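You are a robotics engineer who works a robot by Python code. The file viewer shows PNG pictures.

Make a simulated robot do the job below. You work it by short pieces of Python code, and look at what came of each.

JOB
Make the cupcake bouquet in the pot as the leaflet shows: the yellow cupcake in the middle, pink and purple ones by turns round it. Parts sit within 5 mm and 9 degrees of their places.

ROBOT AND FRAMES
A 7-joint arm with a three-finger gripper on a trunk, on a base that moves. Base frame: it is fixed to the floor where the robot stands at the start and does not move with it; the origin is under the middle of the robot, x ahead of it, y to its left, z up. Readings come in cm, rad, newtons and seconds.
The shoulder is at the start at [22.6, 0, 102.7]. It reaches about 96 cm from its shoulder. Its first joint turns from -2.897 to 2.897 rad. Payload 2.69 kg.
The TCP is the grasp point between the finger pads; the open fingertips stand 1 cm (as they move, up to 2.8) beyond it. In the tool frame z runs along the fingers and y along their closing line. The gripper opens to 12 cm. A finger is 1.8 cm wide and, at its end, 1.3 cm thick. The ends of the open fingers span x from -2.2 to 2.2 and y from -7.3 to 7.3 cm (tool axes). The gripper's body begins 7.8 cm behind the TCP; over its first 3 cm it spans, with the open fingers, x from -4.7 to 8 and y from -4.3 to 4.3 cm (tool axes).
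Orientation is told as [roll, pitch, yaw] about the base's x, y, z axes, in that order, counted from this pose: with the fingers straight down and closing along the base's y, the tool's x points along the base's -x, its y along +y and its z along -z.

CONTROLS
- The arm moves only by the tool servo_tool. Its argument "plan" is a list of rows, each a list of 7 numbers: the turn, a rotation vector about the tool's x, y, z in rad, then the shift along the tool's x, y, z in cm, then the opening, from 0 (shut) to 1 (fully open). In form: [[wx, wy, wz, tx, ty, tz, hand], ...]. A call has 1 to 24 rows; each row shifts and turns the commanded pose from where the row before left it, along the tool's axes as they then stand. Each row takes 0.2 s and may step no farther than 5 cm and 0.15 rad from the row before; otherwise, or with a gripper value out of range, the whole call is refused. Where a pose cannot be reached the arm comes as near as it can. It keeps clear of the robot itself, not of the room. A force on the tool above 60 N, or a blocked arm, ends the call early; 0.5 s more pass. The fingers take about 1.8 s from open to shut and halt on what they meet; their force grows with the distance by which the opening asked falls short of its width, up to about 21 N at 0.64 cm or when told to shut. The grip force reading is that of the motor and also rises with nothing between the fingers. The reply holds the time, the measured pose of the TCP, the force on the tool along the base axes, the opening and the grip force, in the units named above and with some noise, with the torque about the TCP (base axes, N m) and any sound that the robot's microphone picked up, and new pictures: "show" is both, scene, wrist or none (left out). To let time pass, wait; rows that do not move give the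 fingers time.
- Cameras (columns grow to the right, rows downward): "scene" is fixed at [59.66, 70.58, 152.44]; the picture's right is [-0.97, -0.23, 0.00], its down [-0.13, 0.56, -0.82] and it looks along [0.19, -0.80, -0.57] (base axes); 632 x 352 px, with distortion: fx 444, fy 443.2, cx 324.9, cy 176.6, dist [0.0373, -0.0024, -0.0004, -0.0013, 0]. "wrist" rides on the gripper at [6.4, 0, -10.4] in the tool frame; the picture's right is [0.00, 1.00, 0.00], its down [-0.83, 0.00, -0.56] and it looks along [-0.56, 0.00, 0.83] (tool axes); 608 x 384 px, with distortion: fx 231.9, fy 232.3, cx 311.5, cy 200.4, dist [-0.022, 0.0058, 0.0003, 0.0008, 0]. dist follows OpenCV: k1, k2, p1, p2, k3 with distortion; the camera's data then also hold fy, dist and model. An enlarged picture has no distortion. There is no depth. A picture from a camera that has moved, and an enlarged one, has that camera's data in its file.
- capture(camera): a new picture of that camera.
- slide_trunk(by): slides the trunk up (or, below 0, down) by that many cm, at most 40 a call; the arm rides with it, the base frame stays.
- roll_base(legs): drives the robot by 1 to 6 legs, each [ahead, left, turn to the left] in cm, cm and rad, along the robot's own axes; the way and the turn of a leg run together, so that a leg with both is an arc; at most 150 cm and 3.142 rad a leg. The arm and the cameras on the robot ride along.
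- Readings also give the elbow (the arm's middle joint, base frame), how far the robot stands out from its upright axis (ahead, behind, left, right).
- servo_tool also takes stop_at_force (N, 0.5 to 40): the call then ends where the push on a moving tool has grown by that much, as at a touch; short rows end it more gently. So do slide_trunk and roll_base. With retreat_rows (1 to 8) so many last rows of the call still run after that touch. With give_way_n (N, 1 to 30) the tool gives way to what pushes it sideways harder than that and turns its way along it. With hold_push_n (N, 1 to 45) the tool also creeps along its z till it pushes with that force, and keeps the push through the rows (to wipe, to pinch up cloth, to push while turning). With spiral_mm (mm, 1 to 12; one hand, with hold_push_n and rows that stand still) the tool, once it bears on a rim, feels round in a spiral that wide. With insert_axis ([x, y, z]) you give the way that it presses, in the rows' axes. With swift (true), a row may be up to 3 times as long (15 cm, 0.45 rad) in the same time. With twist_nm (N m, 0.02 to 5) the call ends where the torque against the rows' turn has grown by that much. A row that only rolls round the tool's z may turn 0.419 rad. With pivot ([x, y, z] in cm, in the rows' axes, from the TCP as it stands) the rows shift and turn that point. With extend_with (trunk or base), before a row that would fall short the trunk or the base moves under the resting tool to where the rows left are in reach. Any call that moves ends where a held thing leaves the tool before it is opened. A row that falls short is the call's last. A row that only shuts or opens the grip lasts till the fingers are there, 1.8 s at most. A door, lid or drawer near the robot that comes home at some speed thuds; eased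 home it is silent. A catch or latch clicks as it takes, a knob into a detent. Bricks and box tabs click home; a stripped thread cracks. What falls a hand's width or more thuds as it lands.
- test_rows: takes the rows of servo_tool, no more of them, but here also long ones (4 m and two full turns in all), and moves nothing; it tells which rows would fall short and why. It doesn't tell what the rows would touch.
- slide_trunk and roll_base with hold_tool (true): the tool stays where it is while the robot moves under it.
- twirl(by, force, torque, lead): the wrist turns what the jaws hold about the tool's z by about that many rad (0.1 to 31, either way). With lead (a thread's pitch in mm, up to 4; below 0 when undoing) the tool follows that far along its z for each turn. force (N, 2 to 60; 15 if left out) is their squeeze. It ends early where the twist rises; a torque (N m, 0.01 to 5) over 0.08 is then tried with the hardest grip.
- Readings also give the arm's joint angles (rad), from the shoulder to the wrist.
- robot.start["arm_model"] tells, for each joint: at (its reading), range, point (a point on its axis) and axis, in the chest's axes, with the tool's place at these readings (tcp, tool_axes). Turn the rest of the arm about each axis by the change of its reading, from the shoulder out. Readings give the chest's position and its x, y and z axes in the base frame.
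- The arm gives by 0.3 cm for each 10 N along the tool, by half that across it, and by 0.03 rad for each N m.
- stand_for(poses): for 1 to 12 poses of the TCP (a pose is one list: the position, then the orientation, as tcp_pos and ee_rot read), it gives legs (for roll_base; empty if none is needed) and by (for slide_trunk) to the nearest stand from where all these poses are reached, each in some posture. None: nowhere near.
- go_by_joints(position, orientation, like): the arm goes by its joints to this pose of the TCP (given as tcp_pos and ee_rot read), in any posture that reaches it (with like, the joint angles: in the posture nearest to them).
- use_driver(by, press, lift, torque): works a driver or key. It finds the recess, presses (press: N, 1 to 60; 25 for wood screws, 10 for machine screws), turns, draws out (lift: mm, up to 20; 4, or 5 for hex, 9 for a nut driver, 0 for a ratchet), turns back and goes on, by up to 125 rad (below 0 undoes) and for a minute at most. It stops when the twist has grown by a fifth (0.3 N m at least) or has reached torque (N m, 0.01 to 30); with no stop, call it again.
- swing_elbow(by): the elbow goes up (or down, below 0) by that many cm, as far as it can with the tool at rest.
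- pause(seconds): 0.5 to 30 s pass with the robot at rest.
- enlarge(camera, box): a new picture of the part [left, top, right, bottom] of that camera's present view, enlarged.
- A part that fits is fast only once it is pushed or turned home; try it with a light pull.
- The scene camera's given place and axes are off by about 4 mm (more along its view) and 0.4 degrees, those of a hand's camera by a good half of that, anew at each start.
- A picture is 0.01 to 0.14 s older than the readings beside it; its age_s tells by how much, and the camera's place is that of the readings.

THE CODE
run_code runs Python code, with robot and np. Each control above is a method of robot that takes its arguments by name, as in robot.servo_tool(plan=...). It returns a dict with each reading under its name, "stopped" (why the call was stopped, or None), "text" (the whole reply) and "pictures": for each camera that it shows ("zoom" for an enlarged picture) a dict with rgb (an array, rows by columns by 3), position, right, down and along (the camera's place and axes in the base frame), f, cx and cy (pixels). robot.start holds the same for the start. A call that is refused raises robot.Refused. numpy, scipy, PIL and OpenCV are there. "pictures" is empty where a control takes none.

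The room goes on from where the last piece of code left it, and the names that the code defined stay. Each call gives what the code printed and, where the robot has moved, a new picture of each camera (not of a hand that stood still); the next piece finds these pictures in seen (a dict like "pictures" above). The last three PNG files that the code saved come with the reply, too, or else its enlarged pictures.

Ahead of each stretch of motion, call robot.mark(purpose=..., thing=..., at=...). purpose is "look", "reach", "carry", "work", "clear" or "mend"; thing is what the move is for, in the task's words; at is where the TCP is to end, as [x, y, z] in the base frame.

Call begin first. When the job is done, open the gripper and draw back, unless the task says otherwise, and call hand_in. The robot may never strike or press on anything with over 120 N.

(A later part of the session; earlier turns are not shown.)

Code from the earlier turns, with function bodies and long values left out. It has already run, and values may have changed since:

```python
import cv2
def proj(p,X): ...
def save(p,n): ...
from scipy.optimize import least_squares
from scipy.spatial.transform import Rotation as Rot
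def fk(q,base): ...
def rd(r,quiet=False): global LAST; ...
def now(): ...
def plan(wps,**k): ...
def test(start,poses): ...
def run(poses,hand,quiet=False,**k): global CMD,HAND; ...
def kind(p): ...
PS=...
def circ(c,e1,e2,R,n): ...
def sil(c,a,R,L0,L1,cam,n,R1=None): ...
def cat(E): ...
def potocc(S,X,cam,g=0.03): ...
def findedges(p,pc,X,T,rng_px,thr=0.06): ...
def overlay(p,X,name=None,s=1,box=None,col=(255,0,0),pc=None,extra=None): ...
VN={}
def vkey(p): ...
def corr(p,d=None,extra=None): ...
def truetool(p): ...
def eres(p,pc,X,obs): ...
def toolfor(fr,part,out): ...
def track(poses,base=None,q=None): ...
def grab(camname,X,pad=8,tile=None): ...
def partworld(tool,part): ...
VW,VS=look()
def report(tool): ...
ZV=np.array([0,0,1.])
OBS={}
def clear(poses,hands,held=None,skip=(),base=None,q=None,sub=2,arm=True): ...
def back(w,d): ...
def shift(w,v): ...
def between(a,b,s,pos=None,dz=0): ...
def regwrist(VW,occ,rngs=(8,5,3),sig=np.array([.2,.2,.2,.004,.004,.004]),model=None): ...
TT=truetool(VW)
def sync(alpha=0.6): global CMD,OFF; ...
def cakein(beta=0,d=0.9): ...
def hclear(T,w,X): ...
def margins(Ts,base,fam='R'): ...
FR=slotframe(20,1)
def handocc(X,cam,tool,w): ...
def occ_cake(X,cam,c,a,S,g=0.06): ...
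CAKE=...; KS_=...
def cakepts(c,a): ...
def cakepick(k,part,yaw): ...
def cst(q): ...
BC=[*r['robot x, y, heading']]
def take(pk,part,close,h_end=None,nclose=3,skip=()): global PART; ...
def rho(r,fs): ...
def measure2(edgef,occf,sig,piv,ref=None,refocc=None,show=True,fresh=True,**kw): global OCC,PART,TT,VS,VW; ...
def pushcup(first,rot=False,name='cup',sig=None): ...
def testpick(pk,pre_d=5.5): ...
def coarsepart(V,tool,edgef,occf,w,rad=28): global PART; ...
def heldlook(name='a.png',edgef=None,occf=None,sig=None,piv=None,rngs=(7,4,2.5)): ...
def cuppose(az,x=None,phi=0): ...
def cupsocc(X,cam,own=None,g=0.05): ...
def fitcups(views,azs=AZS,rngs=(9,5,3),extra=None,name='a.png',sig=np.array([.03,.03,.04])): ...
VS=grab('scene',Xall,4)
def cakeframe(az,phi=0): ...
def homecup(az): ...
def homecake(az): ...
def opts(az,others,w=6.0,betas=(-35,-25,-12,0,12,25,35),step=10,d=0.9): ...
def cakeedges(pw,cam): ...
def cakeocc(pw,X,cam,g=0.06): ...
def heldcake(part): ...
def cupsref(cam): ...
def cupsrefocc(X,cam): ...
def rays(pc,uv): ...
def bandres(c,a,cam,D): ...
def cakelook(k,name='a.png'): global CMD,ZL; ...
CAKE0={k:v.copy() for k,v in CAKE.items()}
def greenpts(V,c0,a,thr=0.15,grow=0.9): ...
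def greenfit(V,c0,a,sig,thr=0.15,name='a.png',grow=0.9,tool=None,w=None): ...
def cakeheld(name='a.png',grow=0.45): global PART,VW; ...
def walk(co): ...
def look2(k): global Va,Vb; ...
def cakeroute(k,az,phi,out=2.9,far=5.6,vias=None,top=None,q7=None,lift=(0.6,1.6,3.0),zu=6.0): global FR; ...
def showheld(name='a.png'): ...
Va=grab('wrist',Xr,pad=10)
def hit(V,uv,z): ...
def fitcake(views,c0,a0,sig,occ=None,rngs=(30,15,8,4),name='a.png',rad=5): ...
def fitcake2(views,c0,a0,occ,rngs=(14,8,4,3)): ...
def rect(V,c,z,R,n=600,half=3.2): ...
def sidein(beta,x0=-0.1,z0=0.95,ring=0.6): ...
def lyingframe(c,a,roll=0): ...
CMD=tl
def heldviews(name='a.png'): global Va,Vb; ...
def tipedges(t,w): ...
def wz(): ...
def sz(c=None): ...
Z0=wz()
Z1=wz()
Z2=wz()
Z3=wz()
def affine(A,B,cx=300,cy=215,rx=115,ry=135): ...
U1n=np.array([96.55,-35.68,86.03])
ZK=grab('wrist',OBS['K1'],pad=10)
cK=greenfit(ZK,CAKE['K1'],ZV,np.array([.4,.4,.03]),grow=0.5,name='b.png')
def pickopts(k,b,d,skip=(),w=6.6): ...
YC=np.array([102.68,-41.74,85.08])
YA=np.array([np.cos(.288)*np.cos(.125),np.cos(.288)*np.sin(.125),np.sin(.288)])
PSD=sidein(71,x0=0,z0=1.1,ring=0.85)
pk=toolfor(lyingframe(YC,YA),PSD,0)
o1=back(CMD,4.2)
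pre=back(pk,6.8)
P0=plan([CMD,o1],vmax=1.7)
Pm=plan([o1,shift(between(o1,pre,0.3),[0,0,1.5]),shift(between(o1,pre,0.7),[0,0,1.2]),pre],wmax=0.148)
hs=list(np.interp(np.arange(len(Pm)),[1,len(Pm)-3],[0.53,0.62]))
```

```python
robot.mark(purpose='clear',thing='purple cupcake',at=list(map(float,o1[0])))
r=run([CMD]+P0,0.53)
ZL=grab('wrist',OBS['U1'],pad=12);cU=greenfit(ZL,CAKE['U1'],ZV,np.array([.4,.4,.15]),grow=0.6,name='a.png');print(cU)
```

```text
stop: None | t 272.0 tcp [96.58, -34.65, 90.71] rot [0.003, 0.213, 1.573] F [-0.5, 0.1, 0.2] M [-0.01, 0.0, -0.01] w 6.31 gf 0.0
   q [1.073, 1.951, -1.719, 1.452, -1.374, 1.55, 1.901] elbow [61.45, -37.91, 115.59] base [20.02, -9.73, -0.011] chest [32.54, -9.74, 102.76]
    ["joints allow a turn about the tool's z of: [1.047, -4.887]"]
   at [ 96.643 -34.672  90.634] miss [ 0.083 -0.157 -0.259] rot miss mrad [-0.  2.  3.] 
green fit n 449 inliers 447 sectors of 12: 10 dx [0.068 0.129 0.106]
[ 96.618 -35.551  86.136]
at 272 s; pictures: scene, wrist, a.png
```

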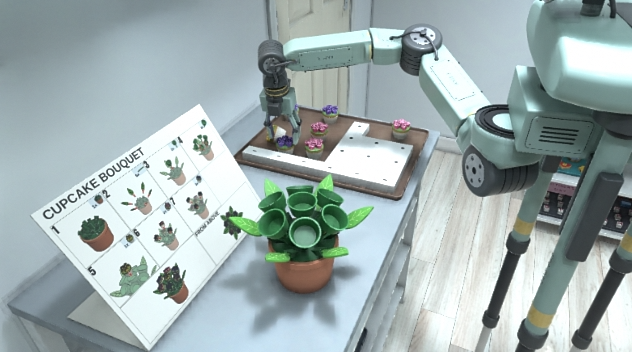

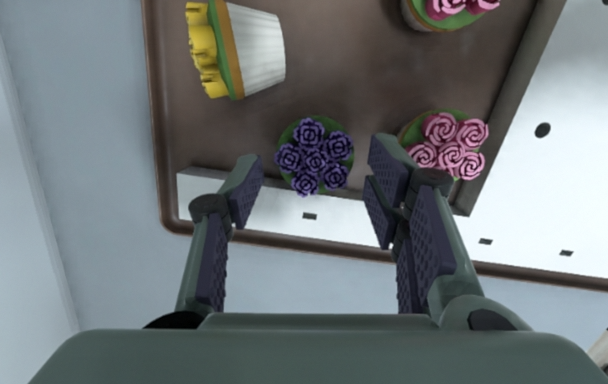

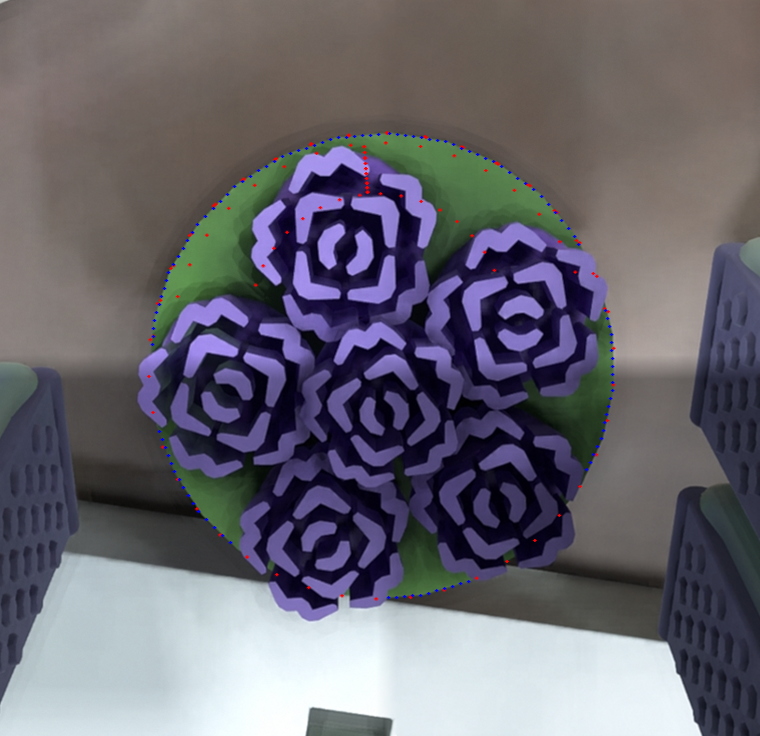

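```python
CAKE['U1']=np.r_[cU[:2],86.03];CAKE0['U1']=CAKE['U1'].copy();OBS['U1']=cakepts(CAKE['U1'],ZV)
robot.mark(purpose='mend',thing='fallen yellow cupcake',at=list(map(float,pk[0])))
r=run(Pm,hs);assert not r['stopped']
ZL=grab('wrist',OBS['Ylying'],pad=12);tl=truetool(ZL);Vb=grab('scene',OBS['Ylying'],pad=10)
occY=lambda X,cam:handocc(X,cam,tl,7.4)|occ_cake(X,cam,CAKE['U1'],ZV,KS_,-0.1)
Yw,Aw=fitcake([ZL],YC,YA,np.array([.3,.3,.1,.05,.02]),occ=occY,rngs=(20,12,6,4),name='a.png')
Ys,As=fitcake([Vb],Yw,Aw,np.array([.2,.1,.2,.03,.02]),occ=occY,rngs=(10,6,4),name='b.png')
```

```text
stop: None | t 275.3 tcp [102.14, -41.8, 92.51] rot [-0.004, -0.041, -3.014] F [-0.6, -0.1, -0.2] M [0.02, 0.03, 0.03] w 7.42 gf 0.1
   q [0.853, 1.803, -1.635, 0.74, -1.372, 1.737, -0.244] elbow [68.08, -34.34, 110.64] base [20.02, -9.73, -0.011] chest [32.54, -9.74, 102.76]
    ["joints allow a turn about the tool's z of: [3.316, -2.618]"]
   at [102.155 -41.809  92.459] miss [-0.058 -0.01  -0.273] rot miss mrad [ 4. -4.  2.] 
cake [102.65 -41.64  85.23] axis [0.948 0.134 0.287] elev 16.7 az 8.1 n [121] med 0.84
cake [102.63 -41.67  85.2 ] axis [0.937 0.169 0.306] elev 17.8 az 10.2 n [110] med 0.54
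at 275 s; pictures: scene, wrist, a.png, b.png
```

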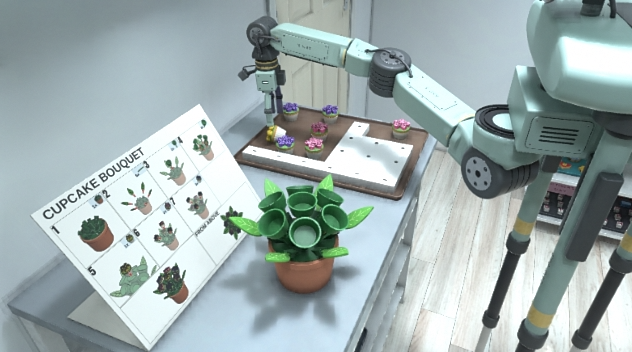

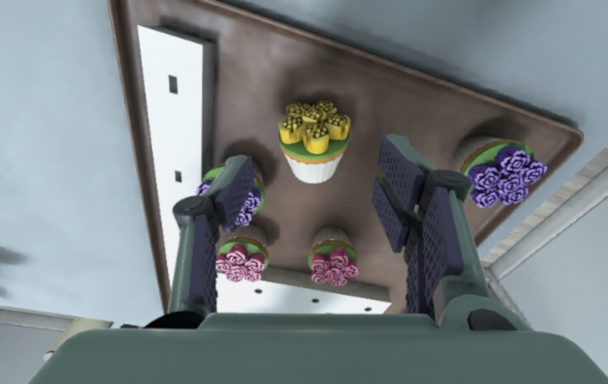

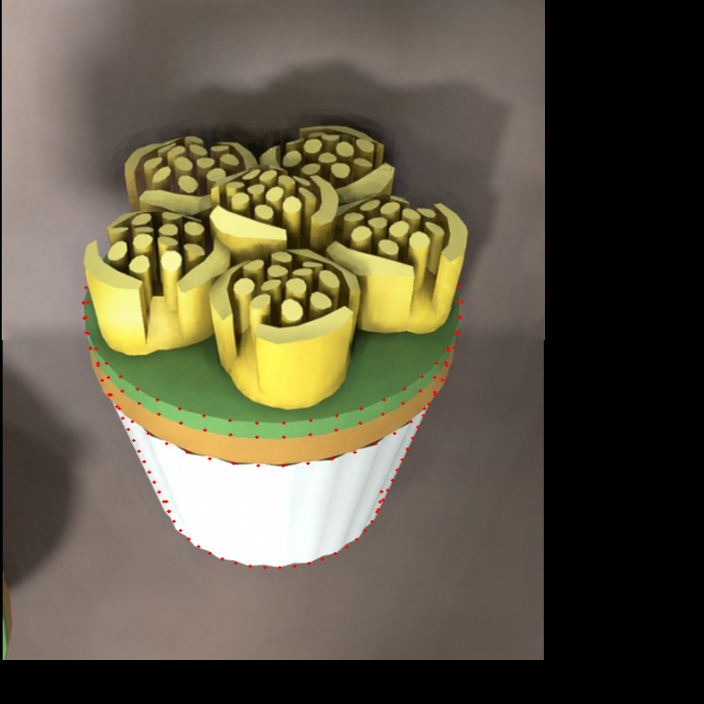

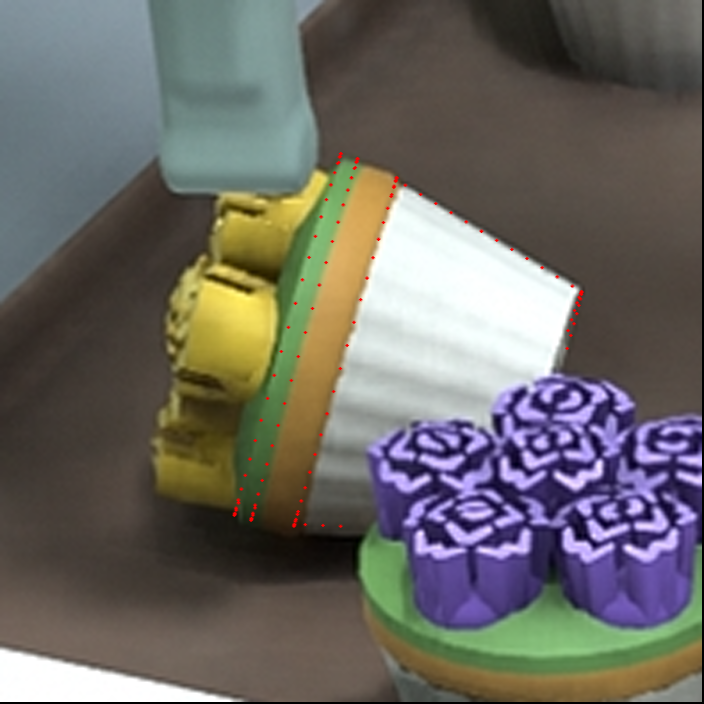

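```python
YC=np.array([102.63,-41.66,85.12]);az_=np.radians(8.5);YA=np.array([np.cos(.291)*np.cos(az_),np.cos(.291)*np.sin(az_),np.sin(.291)]);OBS['Ylying']=cakepts(YC,YA)
CMD=tl;pk=toolfor(lyingframe(YC,YA),PSD,0);GRIP=4.33/12
r=take(pk,PSD,GRIP,0.56,nclose=3,skip=['Ylying'])
heldviews();Z0=wz()
```

```text
clear {'hand': {('U1'): (1.19, 3), ('table'): (1.52, 4), ('foam'): (3.6, 4)}, 'part': {}, 'arm': {}}
stop: None | t 278.1 tcp [101.85, -41.74, 86.12] rot [-0.002, -0.048, -2.995] F [-0.1, -0.2, 0.5] M [0.0, 0.02, -0.02] w 4.49 gf 4.0
   q [0.899, 1.723, -1.665, 0.845, -1.401, 1.648, -0.215] elbow [67.02, -35.69, 108.27] base [20.03, -9.73, -0.011] chest [32.53, -9.74, 102.76]
    ['mean force: [0.02, 0.08, 0.39]', "joints allow a turn about the tool's z of: [3.142, -2.793]"]
   at [101.928 -41.765  86.219] miss [0.06  0.009 0.244] rot miss mrad [ 2.  7. -1.]
at 278 s; pictures: scene, wrist, a.png
```

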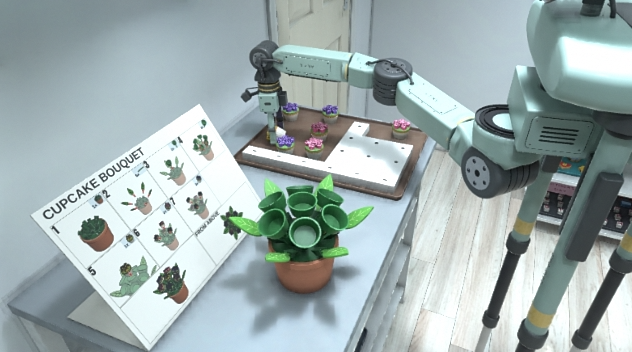

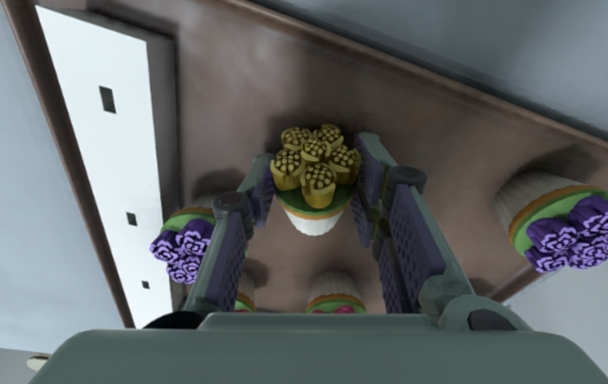

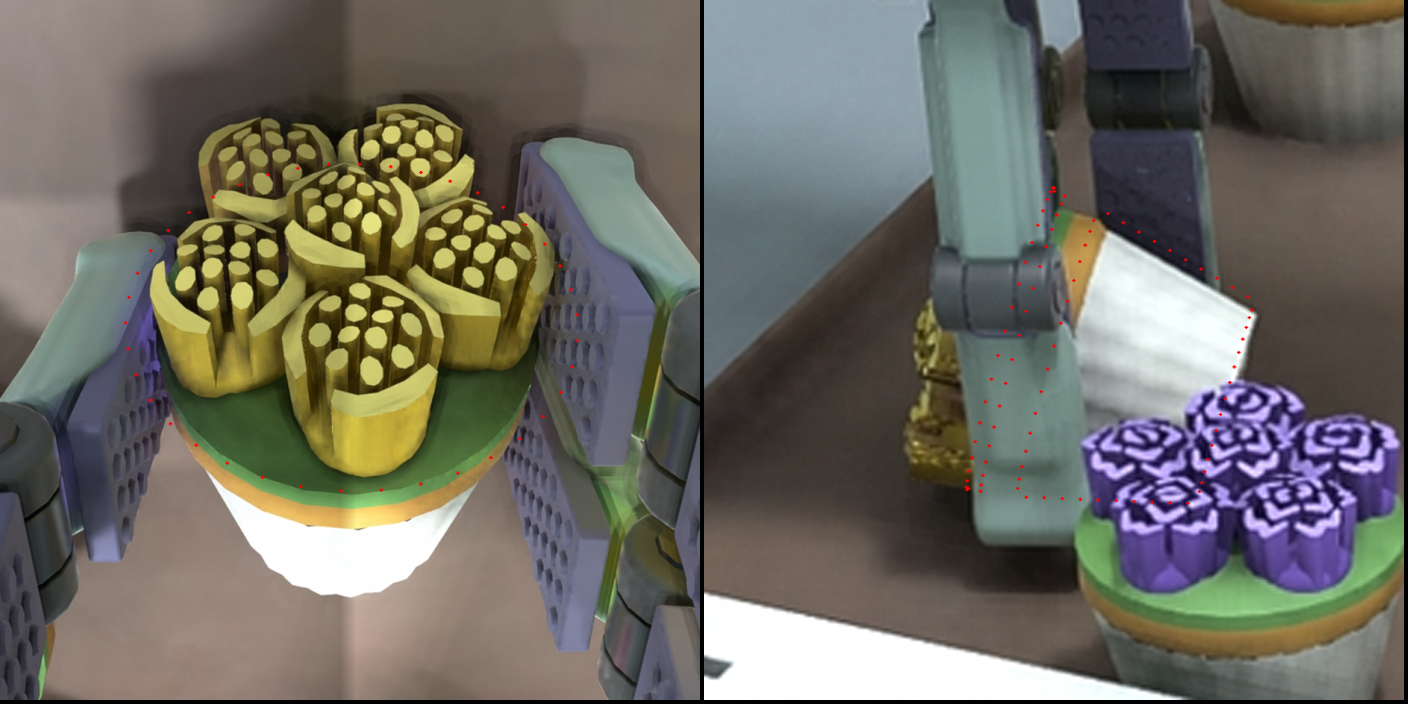

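```python
PART=(PSD[0]+[0,0,0.25],PSD[1]);sync()
OBS.pop('Ylying');t0=CMD[0]+CMD[1]@PART[0]
P=cakeroute('Y',None,15,out=4.2,far=6.5,lift=(0.5,1.2,2.5),zu=5.0,vias=[t0+[-1.5,2.5,10],np.array([86,-9,109.3])])
print([int(np.degrees(np.arcsin((R@PART[1][:,2])[2]))) for p,R in P])
Xm=OBS['C@None'];print([(o,round(hclear(toolfor(FR,PART,o),4.5,Xm),2),round(hclear(toolfor(FR,PART,o),6.2,np.vstack([OBS[k] for k in OBS if k[:2]=='C@'])),2)) for o in(1.2,1.5,1.8,2.1,2.4)])
```

```text
23 every row is in reach
  ik err 0.0 margin 0.19 q end [ 0.97  1.32 -1.06  2.03 -0.72  1.21 -0.75] elbow zmin 95.0
  clear {'hand': {('U1'): (1.94, 0), ('C@None'): (2.46, 20), ('C@50'): (3.19, 20), ('C@350'): (3.37, 20)}, 'part': {('C@None'): (2.27, 20), ('U1'): (2.61, 0), ('table'): (2.75, 0), ('C@290'): (4.52, 17)}, 'arm': {('foam'): (2.8, 20), ('table'): (5.42, 20)}}
[[102.6, -41.6, 85.5], [102.6, -41.6, 86.2], [102.6, -41.6, 87.5], [102.6, -41.7, 88.8], [102.4, -41.3, 91.5], [101.5, -39.8, 94.1], [100.6, -38.2, 96.1], [99.3, -35.9, 98.2], [98.0, -33.4, 100.1], [96.5, -30.6, 102.0], [95.0, -27.6, 103.8], [93.4, -24.4, 105.3], [91.8, -21.1, 106.7], [90.1, -17.7, 107.9], [88.4, -14.2, 108.7], [86.8, -10.7, 109.2], [85.2, -7.2, 109.3], [83.6, -3.7, 109.4], [82.1, -0.2, 109.5], [80.6, 3.4, 109.5], [79.2, 6.9, 109.5], [78.5, 8.4, 108.6], [78.6, 8.4, 107.2]]
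[16, 16, 16, 16, 16, 19, 21, 25, 28, 32, 36, 41, 45, 50, 55, 61, 66, 72, 77, 82, 87, 89, 89]
[(1.2, -0.42, 0.27), (1.5, -0.14, 0.27), (1.8, 0.11, 0.32), (2.1, 0.37, 0.52), (2.4, 0.67, 0.78)]
at 278 s; pictures: scene, wrist
```

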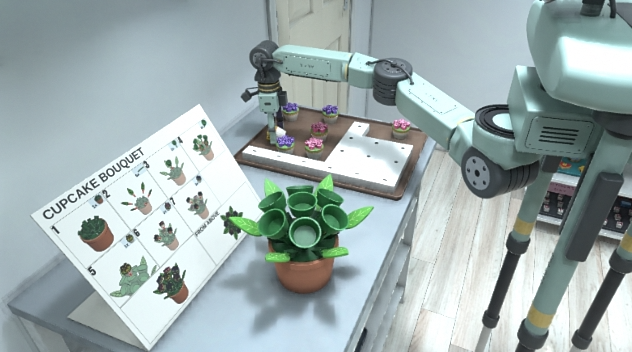

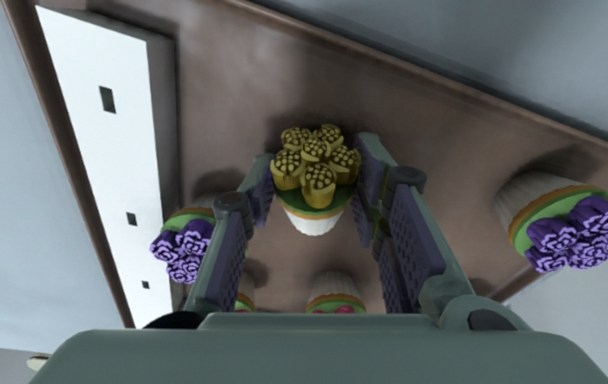

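```python
for ph in(-10,0,15,30,45):
    FRx=cakeframe(None,ph);T=toolfor(FRx,PART,2);m,Q=margins([T],BC);t_,R_,Pj,A_=fk(Q[0],BC)
    Xb=np.vstack([OBS[k] for k in OBS if k[:2] in('L@','C@') and k!='C@None'])
    print(ph,m.round(2),Q[0].round(2),'elbow',Pj[3].round(0),'wrist',Pj[5].round(0),'clear',round(hclear(T,6.2,Xb),2))
tr=track(P+[toolfor(FR,PART,2)]);print(tr[:,[0,1,2,3,4,5,6,8,9,10,11]].round(2))
```

```text
-10 [0.2] [ 1.13  1.17 -1.05  2.37 -1.22  1.   -0.24] elbow [ 60. -39.  90.] wrist [ 74. -15. 112.] clear 0.69
0 [0.32] [ 1.05  1.16 -1.03  2.25 -1.05  1.11 -0.45] elbow [ 62. -38.  90.] wrist [ 79. -15. 112.] clear 0.81
15 [0.51] [ 0.94  1.19 -1.02  2.05 -0.84  1.28 -0.7 ] elbow [ 65. -36.  91.] wrist [ 85. -14. 112.] clear 1.17
30 [0.56] [ 0.83  1.28 -1.07  1.86 -0.65  1.45 -0.93] elbow [ 68. -34.  94.] wrist [ 90. -12. 112.] clear 0.78
45 [0.38] [ 0.72  1.41 -1.16  1.67 -0.48  1.62 -1.15] elbow [ 71. -31.  98.] wrist [ 95.  -8. 112.] clear 0.67
[[  0.9    1.73  -1.66   0.85  -1.4    1.65  -0.21   0.36  67.27 -35.85 108.15]
 [  0.89   1.74  -1.66   0.84  -1.4    1.66  -0.22   0.35  67.31 -35.74 108.48]
 [  0.89   1.76  -1.65   0.82  -1.39   1.68  -0.22   0.33  67.4  -35.51 109.1 ]
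 [  0.88   1.77  -1.65   0.81  -1.38   1.7   -0.23   0.31  67.52 -35.22 109.74]
 [  0.88   1.8   -1.63   0.78  -1.36   1.73  -0.27   0.27  67.45 -34.94 110.89]
 [  0.92   1.83  -1.57   0.84  -1.3    1.76  -0.34   0.24  66.19 -35.82 111.84]
 [  0.96   1.84  -1.52   0.89  -1.24   1.78  -0.4    0.22  65.   -36.68 112.39]
 [  1.01   1.84  -1.46   0.97  -1.17   1.8   -0.43   0.21  63.56 -37.67 112.8 ]
 [  1.06   1.84  -1.4    1.04  -1.1    1.81  -0.46   0.2   62.29 -38.53 112.97]
 [  1.1    1.83  -1.34   1.12  -1.02   1.81  -0.48   0.19  61.11 -39.33 112.91]
 [  1.13   1.82  -1.29   1.21  -0.95   1.8   -0.49   0.2   60.08 -40.06 112.61]
 [  1.16   1.8   -1.23   1.29  -0.88   1.79  -0.49   0.22  59.26 -40.7  112.04]
 [  1.18   1.77  -1.18   1.38  -0.82   1.76  -0.5    0.25  58.69 -41.25 111.19]
 [  1.19   1.73  -1.13   1.47  -0.76   1.71  -0.5    0.29  58.41 -41.67 110.05]
 [  1.19   1.69  -1.09   1.56  -0.72   1.66  -0.51   0.34  58.43 -41.96 108.6 ]
 [  1.18   1.64  -1.06   1.64  -0.68   1.6   -0.53   0.41  58.76 -42.06 106.86]
 [  1.16   1.58  -1.04   1.73  -0.66   1.53  -0.56   0.47  59.39 -41.93 104.83]
 [  1.13   1.52  -1.03   1.81  -0.65   1.46  -0.59   0.54  60.33 -41.49 102.78]
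 [  1.09   1.47  -1.02   1.88  -0.66   1.39  -0.62   0.62  61.52 -40.73 100.92]
 [  1.04   1.42  -1.02   1.94  -0.67   1.32  -0.67   0.62  62.94 -39.64  99.16]
 [  0.98   1.38  -1.02   1.99  -0.68   1.24  -0.71   0.57  64.52 -38.26  97.65]
 [  0.96   1.34  -1.04   2.02  -0.71   1.21  -0.74   0.55  65.01 -37.58  96.28]
 [  0.97   1.32  -1.06   2.03  -0.72   1.21  -0.75   0.53  64.65 -37.66  95.41]
 [  0.99   1.28  -1.1    2.05  -0.75   1.21  -0.78   0.51  64.04 -37.72  93.96]]
at 278 s; pictures: none, as the robot has not moved
```

```python
robot.mark(purpose='carry',thing='yellow cupcake to the middle cup',at=list(map(float,toolfor(FR,PART,2)[0])))
def affine(A,B,cx=305,cy=170,rx=110,ry=120,ch=1):
    a=cv2.GaussianBlur(A[...,ch].astype(np.float32),(0,0),1.2);b=cv2.GaussianBlur(B[...,ch].astype(np.float32),(0,0),1.2)
    def nrm(a):
        a=a-cv2.GaussianBlur(a,(0,0),6);return a/np.sqrt(cv2.GaussianBlur(a*a,(0,0),10)+4)
    a=nrm(a);b=nrm(b);m=np.zeros(a.shape,np.uint8);cv2.ellipse(m,(cx,cy),(rx,ry),0,0,360,1,-1);W=np.eye(2,3,dtype=np.float32)
    try: cc,W=cv2.findTransformECC(a,b,W,cv2.MOTION_AFFINE,(3,200,1e-6),m,3)
    except cv2.error: return 'no match'
    c=W@[cx,cy,1]-[cx,cy];return round(cc,3),np.round(W[:,:2].astype(float),3).tolist(),c.round(1)
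r=run(P[:2],GRIP);Z1=wz();print(affine(Z0,Z1));save(np.hstack([Z0,Z1]),'b.png')
```

```text
stop: None | t 278.9 tcp [101.83, -41.83, 87.36] rot [-0.001, -0.046, -2.995] F [-0.1, 0.3, 0.5] M [0.02, 0.03, -0.01] w 4.49 gf 3.7
   q [0.892, 1.738, -1.66, 0.827, -1.396, 1.665, -0.223] elbow [67.49, -35.69, 108.38] base [20.02, -9.73, -0.011] chest [32.54, -9.74, 102.76]
    ["joints allow a turn about the tool's z of: [3.142, -2.793]"]
   at [101.897 -41.88   87.273] miss [ 0.016 -0.119 -0.019] rot miss mrad [ 1.  1. -1.] 
(0.995, [[0.996, 0.0], [0.0, 1.0]], array([ 0.1, -0. ]))
at 279 s; pictures: scene, wrist, b.png
```

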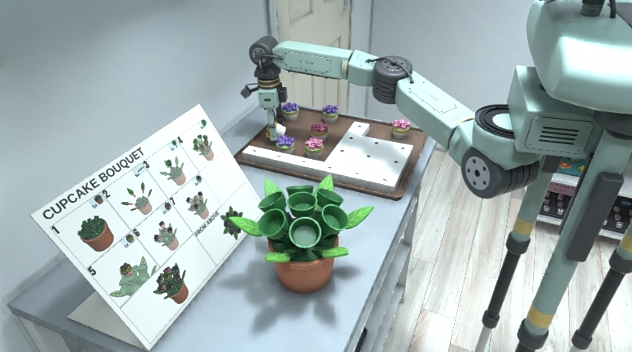

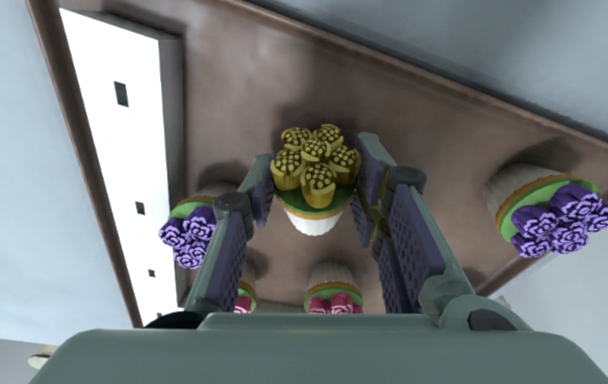

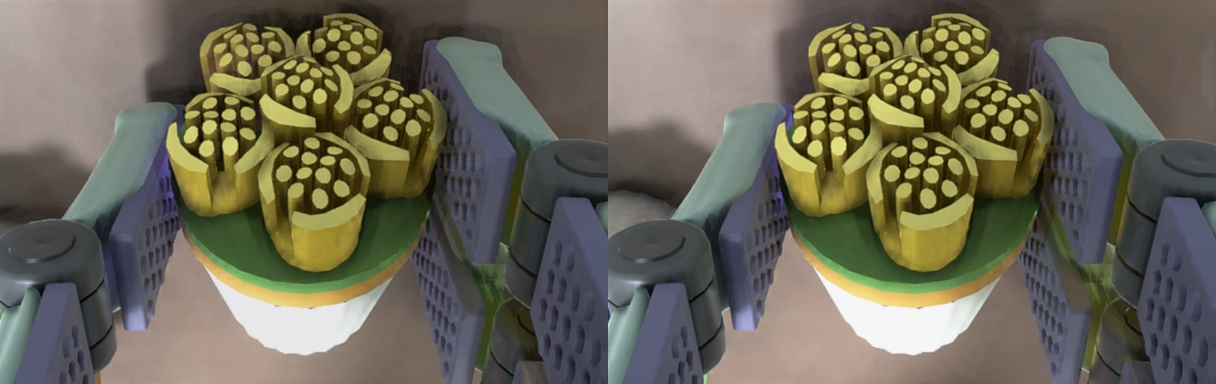

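```python
r=run(P[2:7],GRIP);Z2=wz();print(affine(Z1,Z2));save(np.hstack([Z1,Z2]),'b.png')
```

```text
stop: None | t 280.3 tcp [99.79, -38.6, 97.16] rot [-0.139, 0.054, -2.775] F [-0.5, -0.8, -0.7] M [0.01, -0.01, 0.04] w 4.49 gf 3.6
   q [0.963, 1.834, -1.51, 0.888, -1.251, 1.787, -0.396] elbow [64.94, -36.64, 111.92] base [20.03, -9.73, -0.011] chest [32.54, -9.74, 102.76]
    ["joints allow a turn about the tool's z of: [3.491, -2.618]"]
   at [ 99.964 -38.583  97.181] miss [0.147 0.023 0.058] rot miss mrad [-8. -1. -0.] 
(0.952, [[0.999, -0.002], [-0.0, 0.998]], array([-0.1,  0. ]))
at 280 s; pictures: scene, wrist, b.png
```

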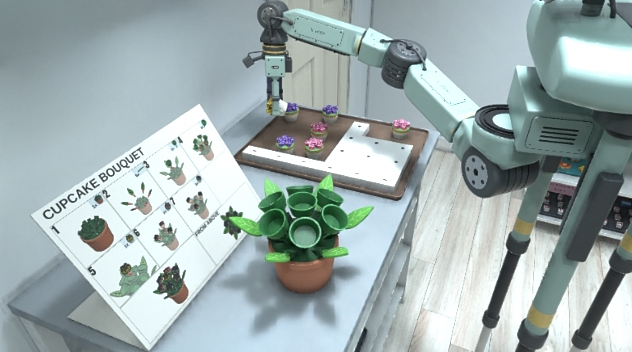

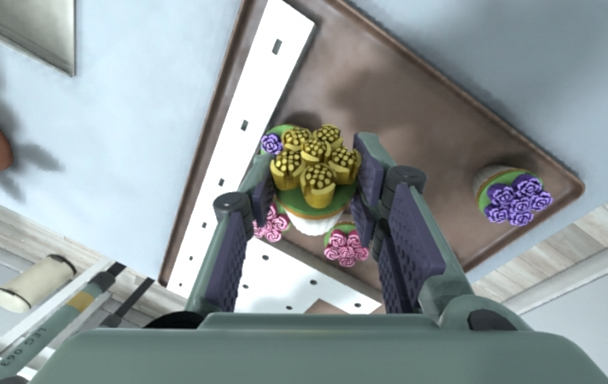

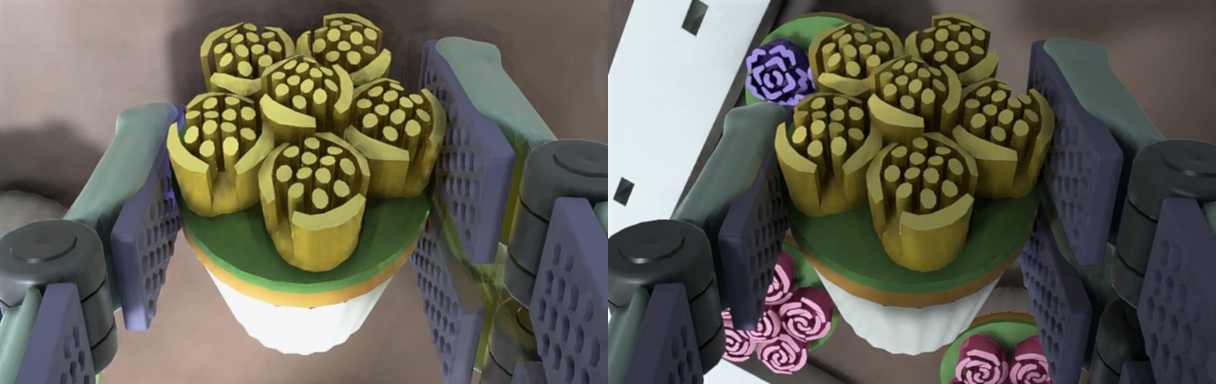

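```python
r=run(P[7:17],GRIP);Z3=wz();print(affine(Z2,Z3));save(np.hstack([Z2,Z3]),'b.png')
```

```text
stop: None | t 282.9 tcp [84.97, -8.81, 109.3] rot [-0.406, 0.879, -1.977] F [0.2, -0.1, 1.1] M [-0.04, 0.02, 0.01] w 4.49 gf 4.0
   q [1.133, 1.529, -0.988, 1.726, -0.717, 1.581, -0.517] elbow [60.25, -41.25, 102.97] base [20.02, -9.73, -0.011] chest [32.53, -9.75, 102.76]
    ["joints allow a turn about the tool's z of: [2.094, -2.793]"]
   at [ 85.201  -8.771 109.252] miss [ 0.112 -0.197 -0.085] rot miss mrad [-5. -3.  2.] 
(0.775, [[0.999, 0.005], [0.003, 0.972]], array([ 0.1, -1.5]))
at 283 s; pictures: scene, wrist, b.png
```

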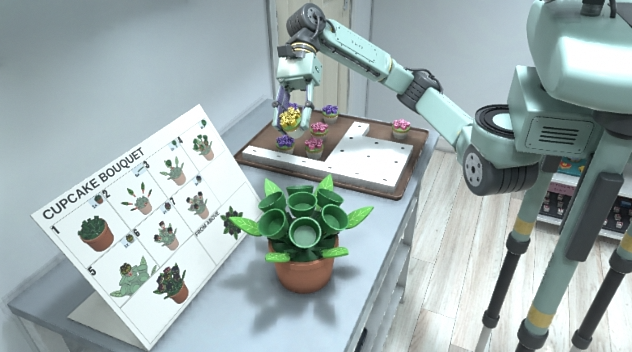

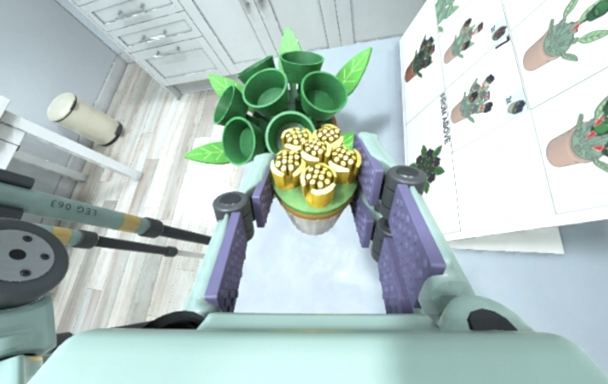

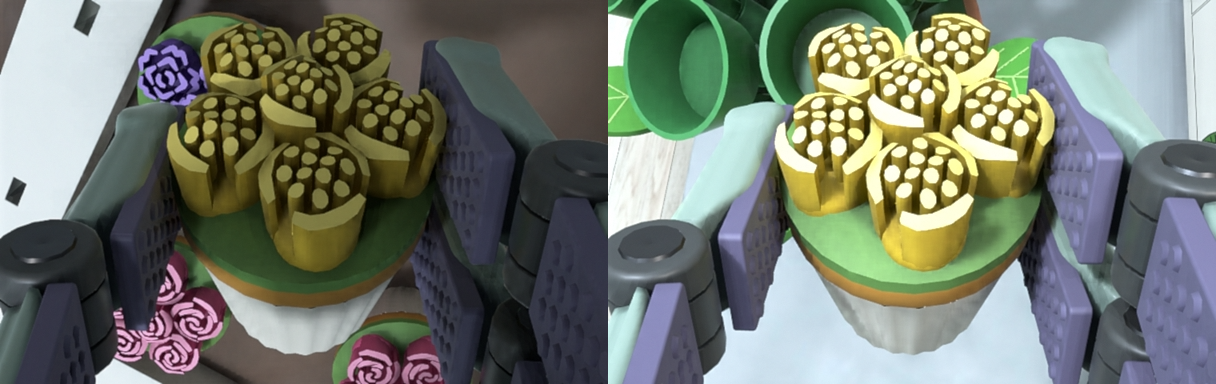

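```python
r=rd(robot.swing_elbow(by=10))
tr=track(P[17:]+[toolfor(FR,PART,2)]);print(tr[:,[0,1,2,3,4,5,6,8,9,10,11]].round(2));print(test(CMD,P[17:]+[toolfor(FR,PART,1.6)]))
heldviews()
```

```text
stop: None | t 284.1 tcp [85.05, -8.74, 109.28] rot [-0.411, 0.878, -1.977] F [0.8, 0.3, -0.7] M [0.0, 0.0, -0.02] w 4.49 gf 3.5
   q [1.278, 1.834, -1.267, 1.728, -0.398, 1.398, -0.805] elbow [55.57, -41.97, 113.12] base [20.03, -9.73, -0.011] chest [32.55, -9.75, 102.76]
[[  1.25   1.77  -1.24   1.81  -0.39   1.33  -0.83   0.4   56.53 -42.31 111.  ]
 [  1.21   1.71  -1.22   1.88  -0.4    1.25  -0.86   0.45  57.89 -42.15 108.99]
 [  1.16   1.65  -1.2    1.94  -0.41   1.18  -0.9    0.51  59.58 -41.61 107.06]
 [  1.1    1.61  -1.2    1.99  -0.43   1.11  -0.94   0.56  61.51 -40.68 105.37]
 [  1.07   1.57  -1.21   2.02  -0.45   1.07  -0.97   0.55  62.36 -40.23 103.95]
 [  1.08   1.55  -1.24   2.03  -0.47   1.07  -0.98   0.53  62.22 -40.34 103.12]
 [  1.09   1.51  -1.27   2.05  -0.5    1.06  -1.01   0.51  61.97 -40.48 101.79]]
every row is in reach
at 284 s; pictures: scene, wrist, a.png
```

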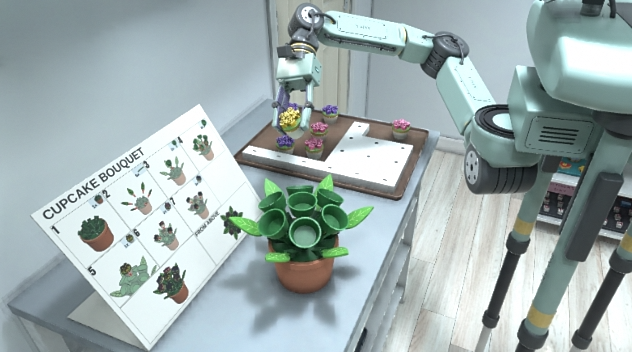

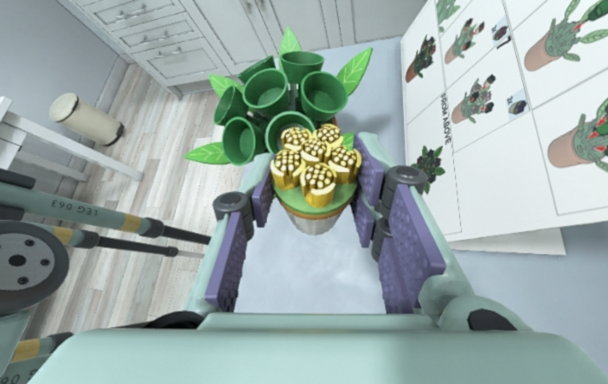

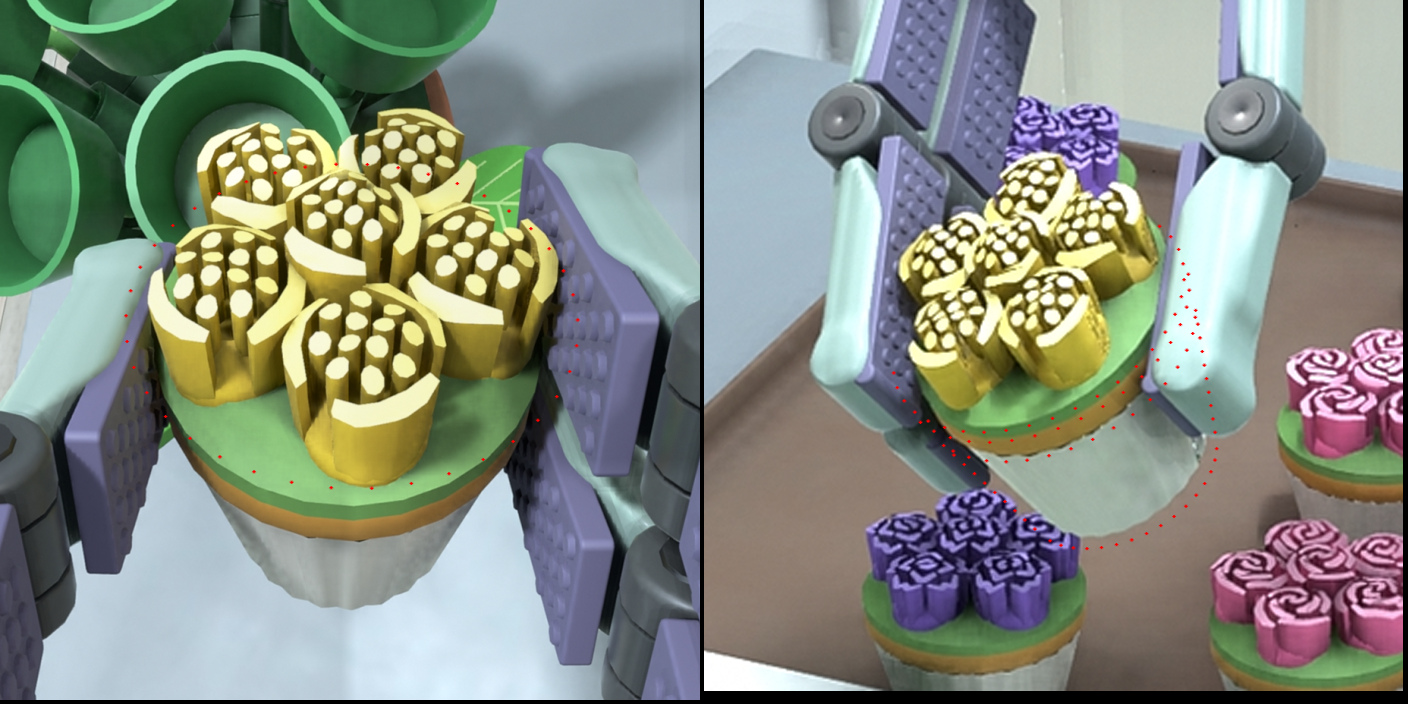

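```python
SQ=np.array([0.87,1.03,1.0])
def _Mq(pw,sq=None): return pw[1]@np.diag(SQ if sq is None else sq)@pw[1].T
def cakeedges(pw,cam,sq=None):
    M=_Mq(pw,sq);c=pw[0];a=pw[1][:,2];u=pw[1][:,0];v=pw[1][:,1];S=KS_;cam2=c+np.linalg.solve(M,cam-c)
    E=[circ(c-a*dz,u,v,R,48) for R,dz in((S['R1'],0),(S['R1'],S['F']),(S['R2']+0.04,S['D2']),(S['R3'],S['H']))]+sil(c,a,S['R2'],S['D2'],S['H'],cam2,12,S['R3']);X,T=cat(E)
    return c+(X-c)@M,T@M,np.ones(len(X),bool)
def cakeocc(pw,X,cam,g=0.06):
    Mi=np.linalg.inv(_Mq(pw));c=pw[0];return occ_cake(c+(X-c)@Mi,c+Mi@(cam-c),c,pw[1][:,2],KS_,g)
def fitheld(views,sig=np.array([.25,.1,.25,.04,.06,.02,.03,.02,.02]),rngs=(22,12,6,4),name='a.png',soff=0.12):
    global PART,SQ
    tool=truetool(views[0]);w=LAST['grip_width'];P0=PART;S0=SQ.copy();x=np.zeros(12);sg=np.r_[sig,[soff]*3];pv=P0[0]-P0[1][:,2]*0.85
    def mk(x):
        Rd=Rot.from_rotvec(x[3:6]).as_matrix();return pv+Rd@(P0[0]-pv)+x[:3],Rd@P0[1]
    def pwv(x,V):
        pw=partworld(tool,mk(x));return pw if kind(V)=='w' else (pw[0]+x[9:],pw[1])
    def vis(x,V):
        c=corr(V)['position'];pw=pwv(x,V);X=cakeedges(pw,c)[0];return ~cakeocc(pw,X,c)&~handocc(X,c,tool,w+0.25)&~cupsocc(X,c)
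    for rg in rngs:
        obs=[];SQ=S0+x[6:9]
        for V in views:
            pc=corr(V);X,T,v=cakeedges(pwv(x,V),pc['position']);uv,nv,ok=findedges(V,pc,X,T,rg if kind(V)=='w' else max(2,rg*0.45),0.1);obs.append((uv,nv,ok&vis(x,V)))
        f=lambda x:np.r_[np.concatenate([rho(eres(V,corr(V),cakeedges(pwv(x,V),corr(V)['position'],S0+x[6:9])[0],ob),max(1,rg/4))*0.5 for V,ob in zip(views,obs)]),x/sg]
        s=least_squares(f,x,x_scale=sg,max_nfev=15);x=s.x
    PART=mk(x);SQ=S0+x[6:9];print('held fit n',[int(o[2].sum()) for o in obs],'med',(2*np.median(np.abs(s.fun[:-12]))).round(2),'dx',x[:3].round(2),'mrad',(x[3:6]*1e3).round(0),'SQ',SQ.round(3),'scene off',x[9:].round(2))
    ims=[]
    for V in views:
        pc=corr(V);pw=pwv(x,V);X=cakeedges(pw,pc['position'])[0][vis(x,V)];cc=proj(pc,pw[0]-pw[1][:,2])[0];rp=(4.3 if kind(V)=='w' else 5.5)*pc['f']/((pw[0]-pc['position'])@pc['along']);h,w_=V['rgb'].shape[:2]
        im=overlay(V,X,None,700/(2*rp),[max(0,cc[0]-rp),max(0,cc[1]-rp),min(w_,cc[0]+rp),min(h,cc[1]+rp)]);o=np.zeros((704,704,3),np.uint8);o[:im.shape[0],:im.shape[1]]=im[:704,:704];ims.append(o)
    save(np.hstack(ims),name)
PART=(PSD[0]+[0,0,0.05],PSD[1]);fitheld([Va,Vb]);print(PART)
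```

```text
held fit n [104, 84] med 0.45 dx [-0.06 -0.05  0.03] mrad [  1. -15.  -1.] SQ [0.872 1.021 0.979] scene off [0.05 0.   0.01]
(array([ 0.747, -0.052,  0.911]), array([[ 0.001,  0.312,  0.95 ],
       [ 1.   , -0.002, -0.001],
       [ 0.001,  0.95 , -0.312]]))
at 284 s; pictures: a.png
```

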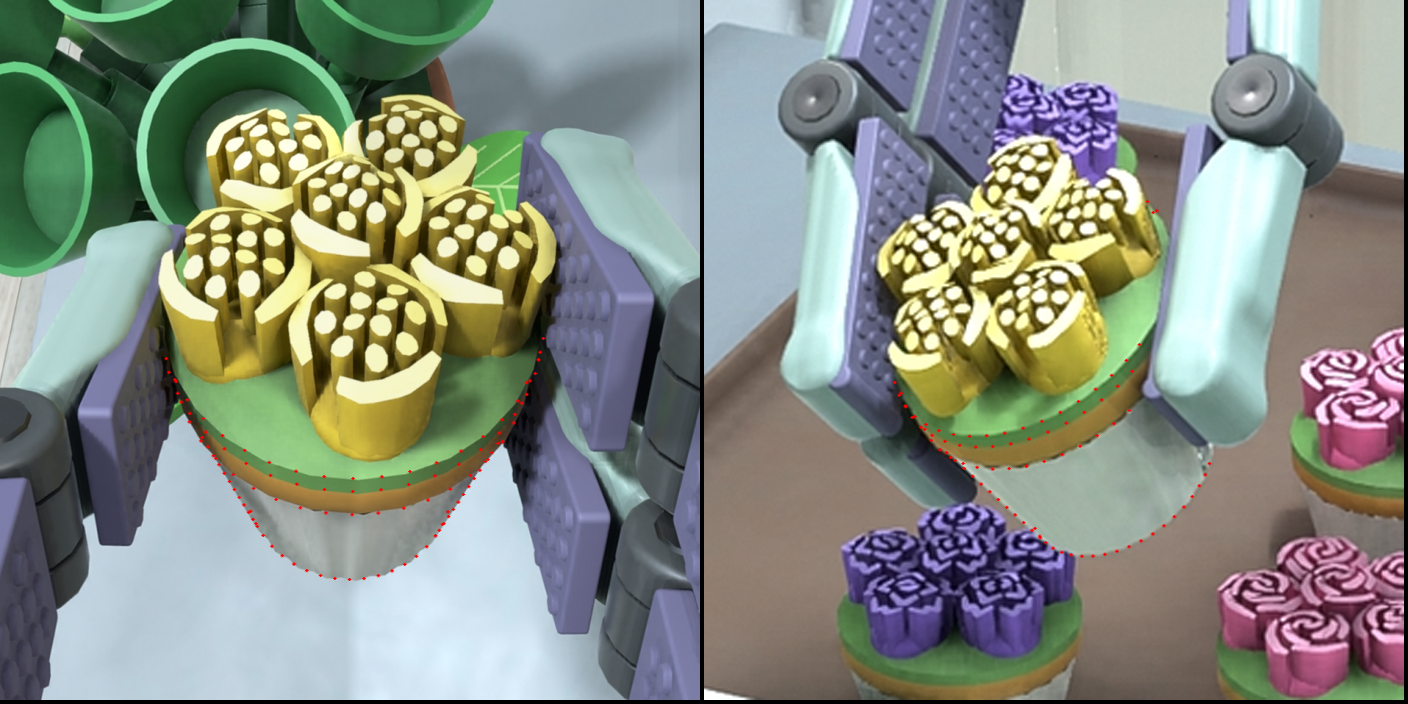

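```python
KS_['H']=3.77;SQ[2]=1.0;CH=1.55;FR=cakeframe(None,15);sync()
w1=toolfor(FR,PART,6.0);w2=toolfor(FR,PART,3.8)
Pm=plan([CMD,between(CMD,w1,0.5),w1,w2],vmax=3.6,wmax=0.13);print(len(Pm),test(CMD,Pm));clear(Pm,4.5/12,held=heldcake(PART))
print([(p+R@PART[0]).round(1).tolist() for p,R in Pm])
def cakemeasure(name='a.png',rad=6.5,fit=True):
    global VW,VS,TT,OCC,PART
    w=LAST['grip_width'];t=now();pw=partworld(t,PART);Xc=np.vstack([OBS[k] for k in OBS if k[:2]=='C@' and np.linalg.norm(OBS[k].mean(0)-FR[0])<11]+[cakepts(pw[0],pw[1][:,2])])
    VW=grab('wrist',Xc,4);VS=grab('scene',Xc,6);VN.pop(vkey(VW),None);t=truetool(VW);pw=partworld(t,PART)
    occ=lambda X,c:cupsrefocc(X,c)|handocc(X,c,t,w+0.3)|cakeocc(pw,X,c,-0.15)
    regwrist(VW,occ,sig=np.array([.15,.15,.15,.003,.003,.003]),model=cupsref)
    if fit: fitheld([VW,VS],sig=np.array([.15,.06,.15,.02,.03,.02,.01,.01,.005]),rngs=(14,8,4),name='b.png',soff=0.06)
    TT=truetool(VW);pw=partworld(TT,PART);OCC=lambda X,c:cupsocc(X,c)|handocc(X,c,TT,w+.3)|cakeocc(pw,X,c,-0.15)|potocc(PS,X,c);report(TT);ims=[]
    for V in(VW,VS):
        pc=corr(V);c=pc['position'];X=cupsref(c)[0];X=X[~(cupsrefocc(X,c)|handocc(X,c,TT,w+.3)|cakeocc(pw,X,c,-0.1))];Xk=cakeedges(pw,c)[0];Xk=Xk[~(cakeocc(pw,Xk,c)|handocc(Xk,c,TT,w+.25)|cupsocc(Xk,c))]
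        cc=proj(pc,FR[0])[0];rp=rad*pc['f']/((FR[0]-c)@pc['along'])*(1 if V is VW else 1.25);h,w_=V['rgb'].shape[:2]
        im=overlay(V,X,None,700/(2*rp),[max(0,cc[0]-rp),max(0,cc[1]-rp),min(w_,cc[0]+rp),min(h,cc[1]+rp)],extra=Xk);o=np.zeros((704,704,3),np.uint8);o[:im.shape[0],:im.shape[1]]=im[:704,:704];ims.append(o)
    save(np.hstack(ims),name)
```

```text
8 every row is in reach
  ik err 0.0 margin 0.36 q end [ 1.07  1.52 -1.24  2.04 -0.49  1.06 -0.97] elbow zmin 102.0
  clear {'hand': {('C@None'): (1.99, 7), ('C@50'): (2.67, 7), ('C@350'): (2.94, 7), ('C@170'): (3.57, 7)}, 'part': {('C@None'): (1.86, 7), ('C@290'): (4.11, 4)}, 'arm': {}}
[[84.7, -6.4, 109.3], [83.9, -4.4, 109.3], [82.7, -1.4, 109.2], [81.4, 1.6, 109.1], [80.2, 4.5, 109.1], [79.0, 7.4, 109.1], [78.6, 8.4, 107.9], [78.6, 8.4, 106.7]]
at 284 s; pictures: scene, wrist
```

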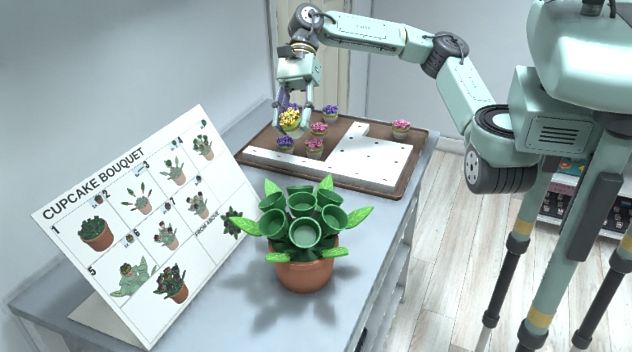

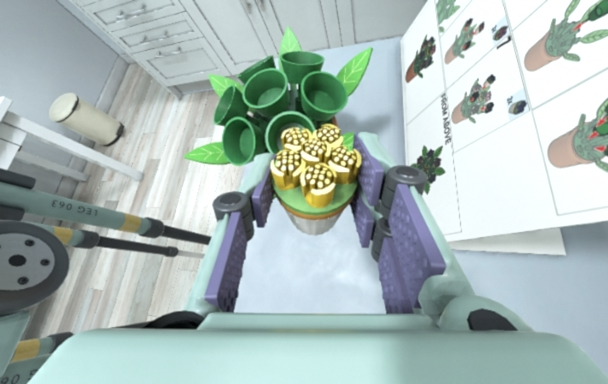

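```python
r=run(Pm,GRIP);assert not r['stopped'];cakemeasure()
```

```text
stop: None | t 286.1 tcp [78.77, 7.52, 106.03] rot [0.016, 1.251, -1.298] F [0.4, -0.2, -1.5] M [0.0, -0.02, -0.04] w 4.49 gf 4.1
   q [1.093, 1.566, -1.269, 2.046, -0.44, 1.035, -1.025] elbow [61.94, -40.58, 103.64] base [20.02, -9.73, -0.011] chest [32.51, -9.88, 102.64]
    ["joints allow a turn about the tool's z of: [4.712, -2.443]"]
   at [ 78.982   7.664 106.053] miss [ 0.087  0.3   -0.272] rot miss mrad [ 0. -1. -4.] 
wrist reg shift [ 2 -8] q 0.235 n 62 med 0.31 e [-0.041  0.092 -0.059] [ 0.6  0.4 -1.8]
held fit n [103, 112] med 0.46 dx [-0.03  0.    0.04] mrad [ 1. -2.  3.] SQ [0.875 1.023 0.997] scene off [ 0.01 -0.    0.  ]
tip in socket frame [0.132 0.199 3.484] tilt mrad [-1.  0. -3.]
at 286 s; pictures: scene, wrist, b.png, a.png
```

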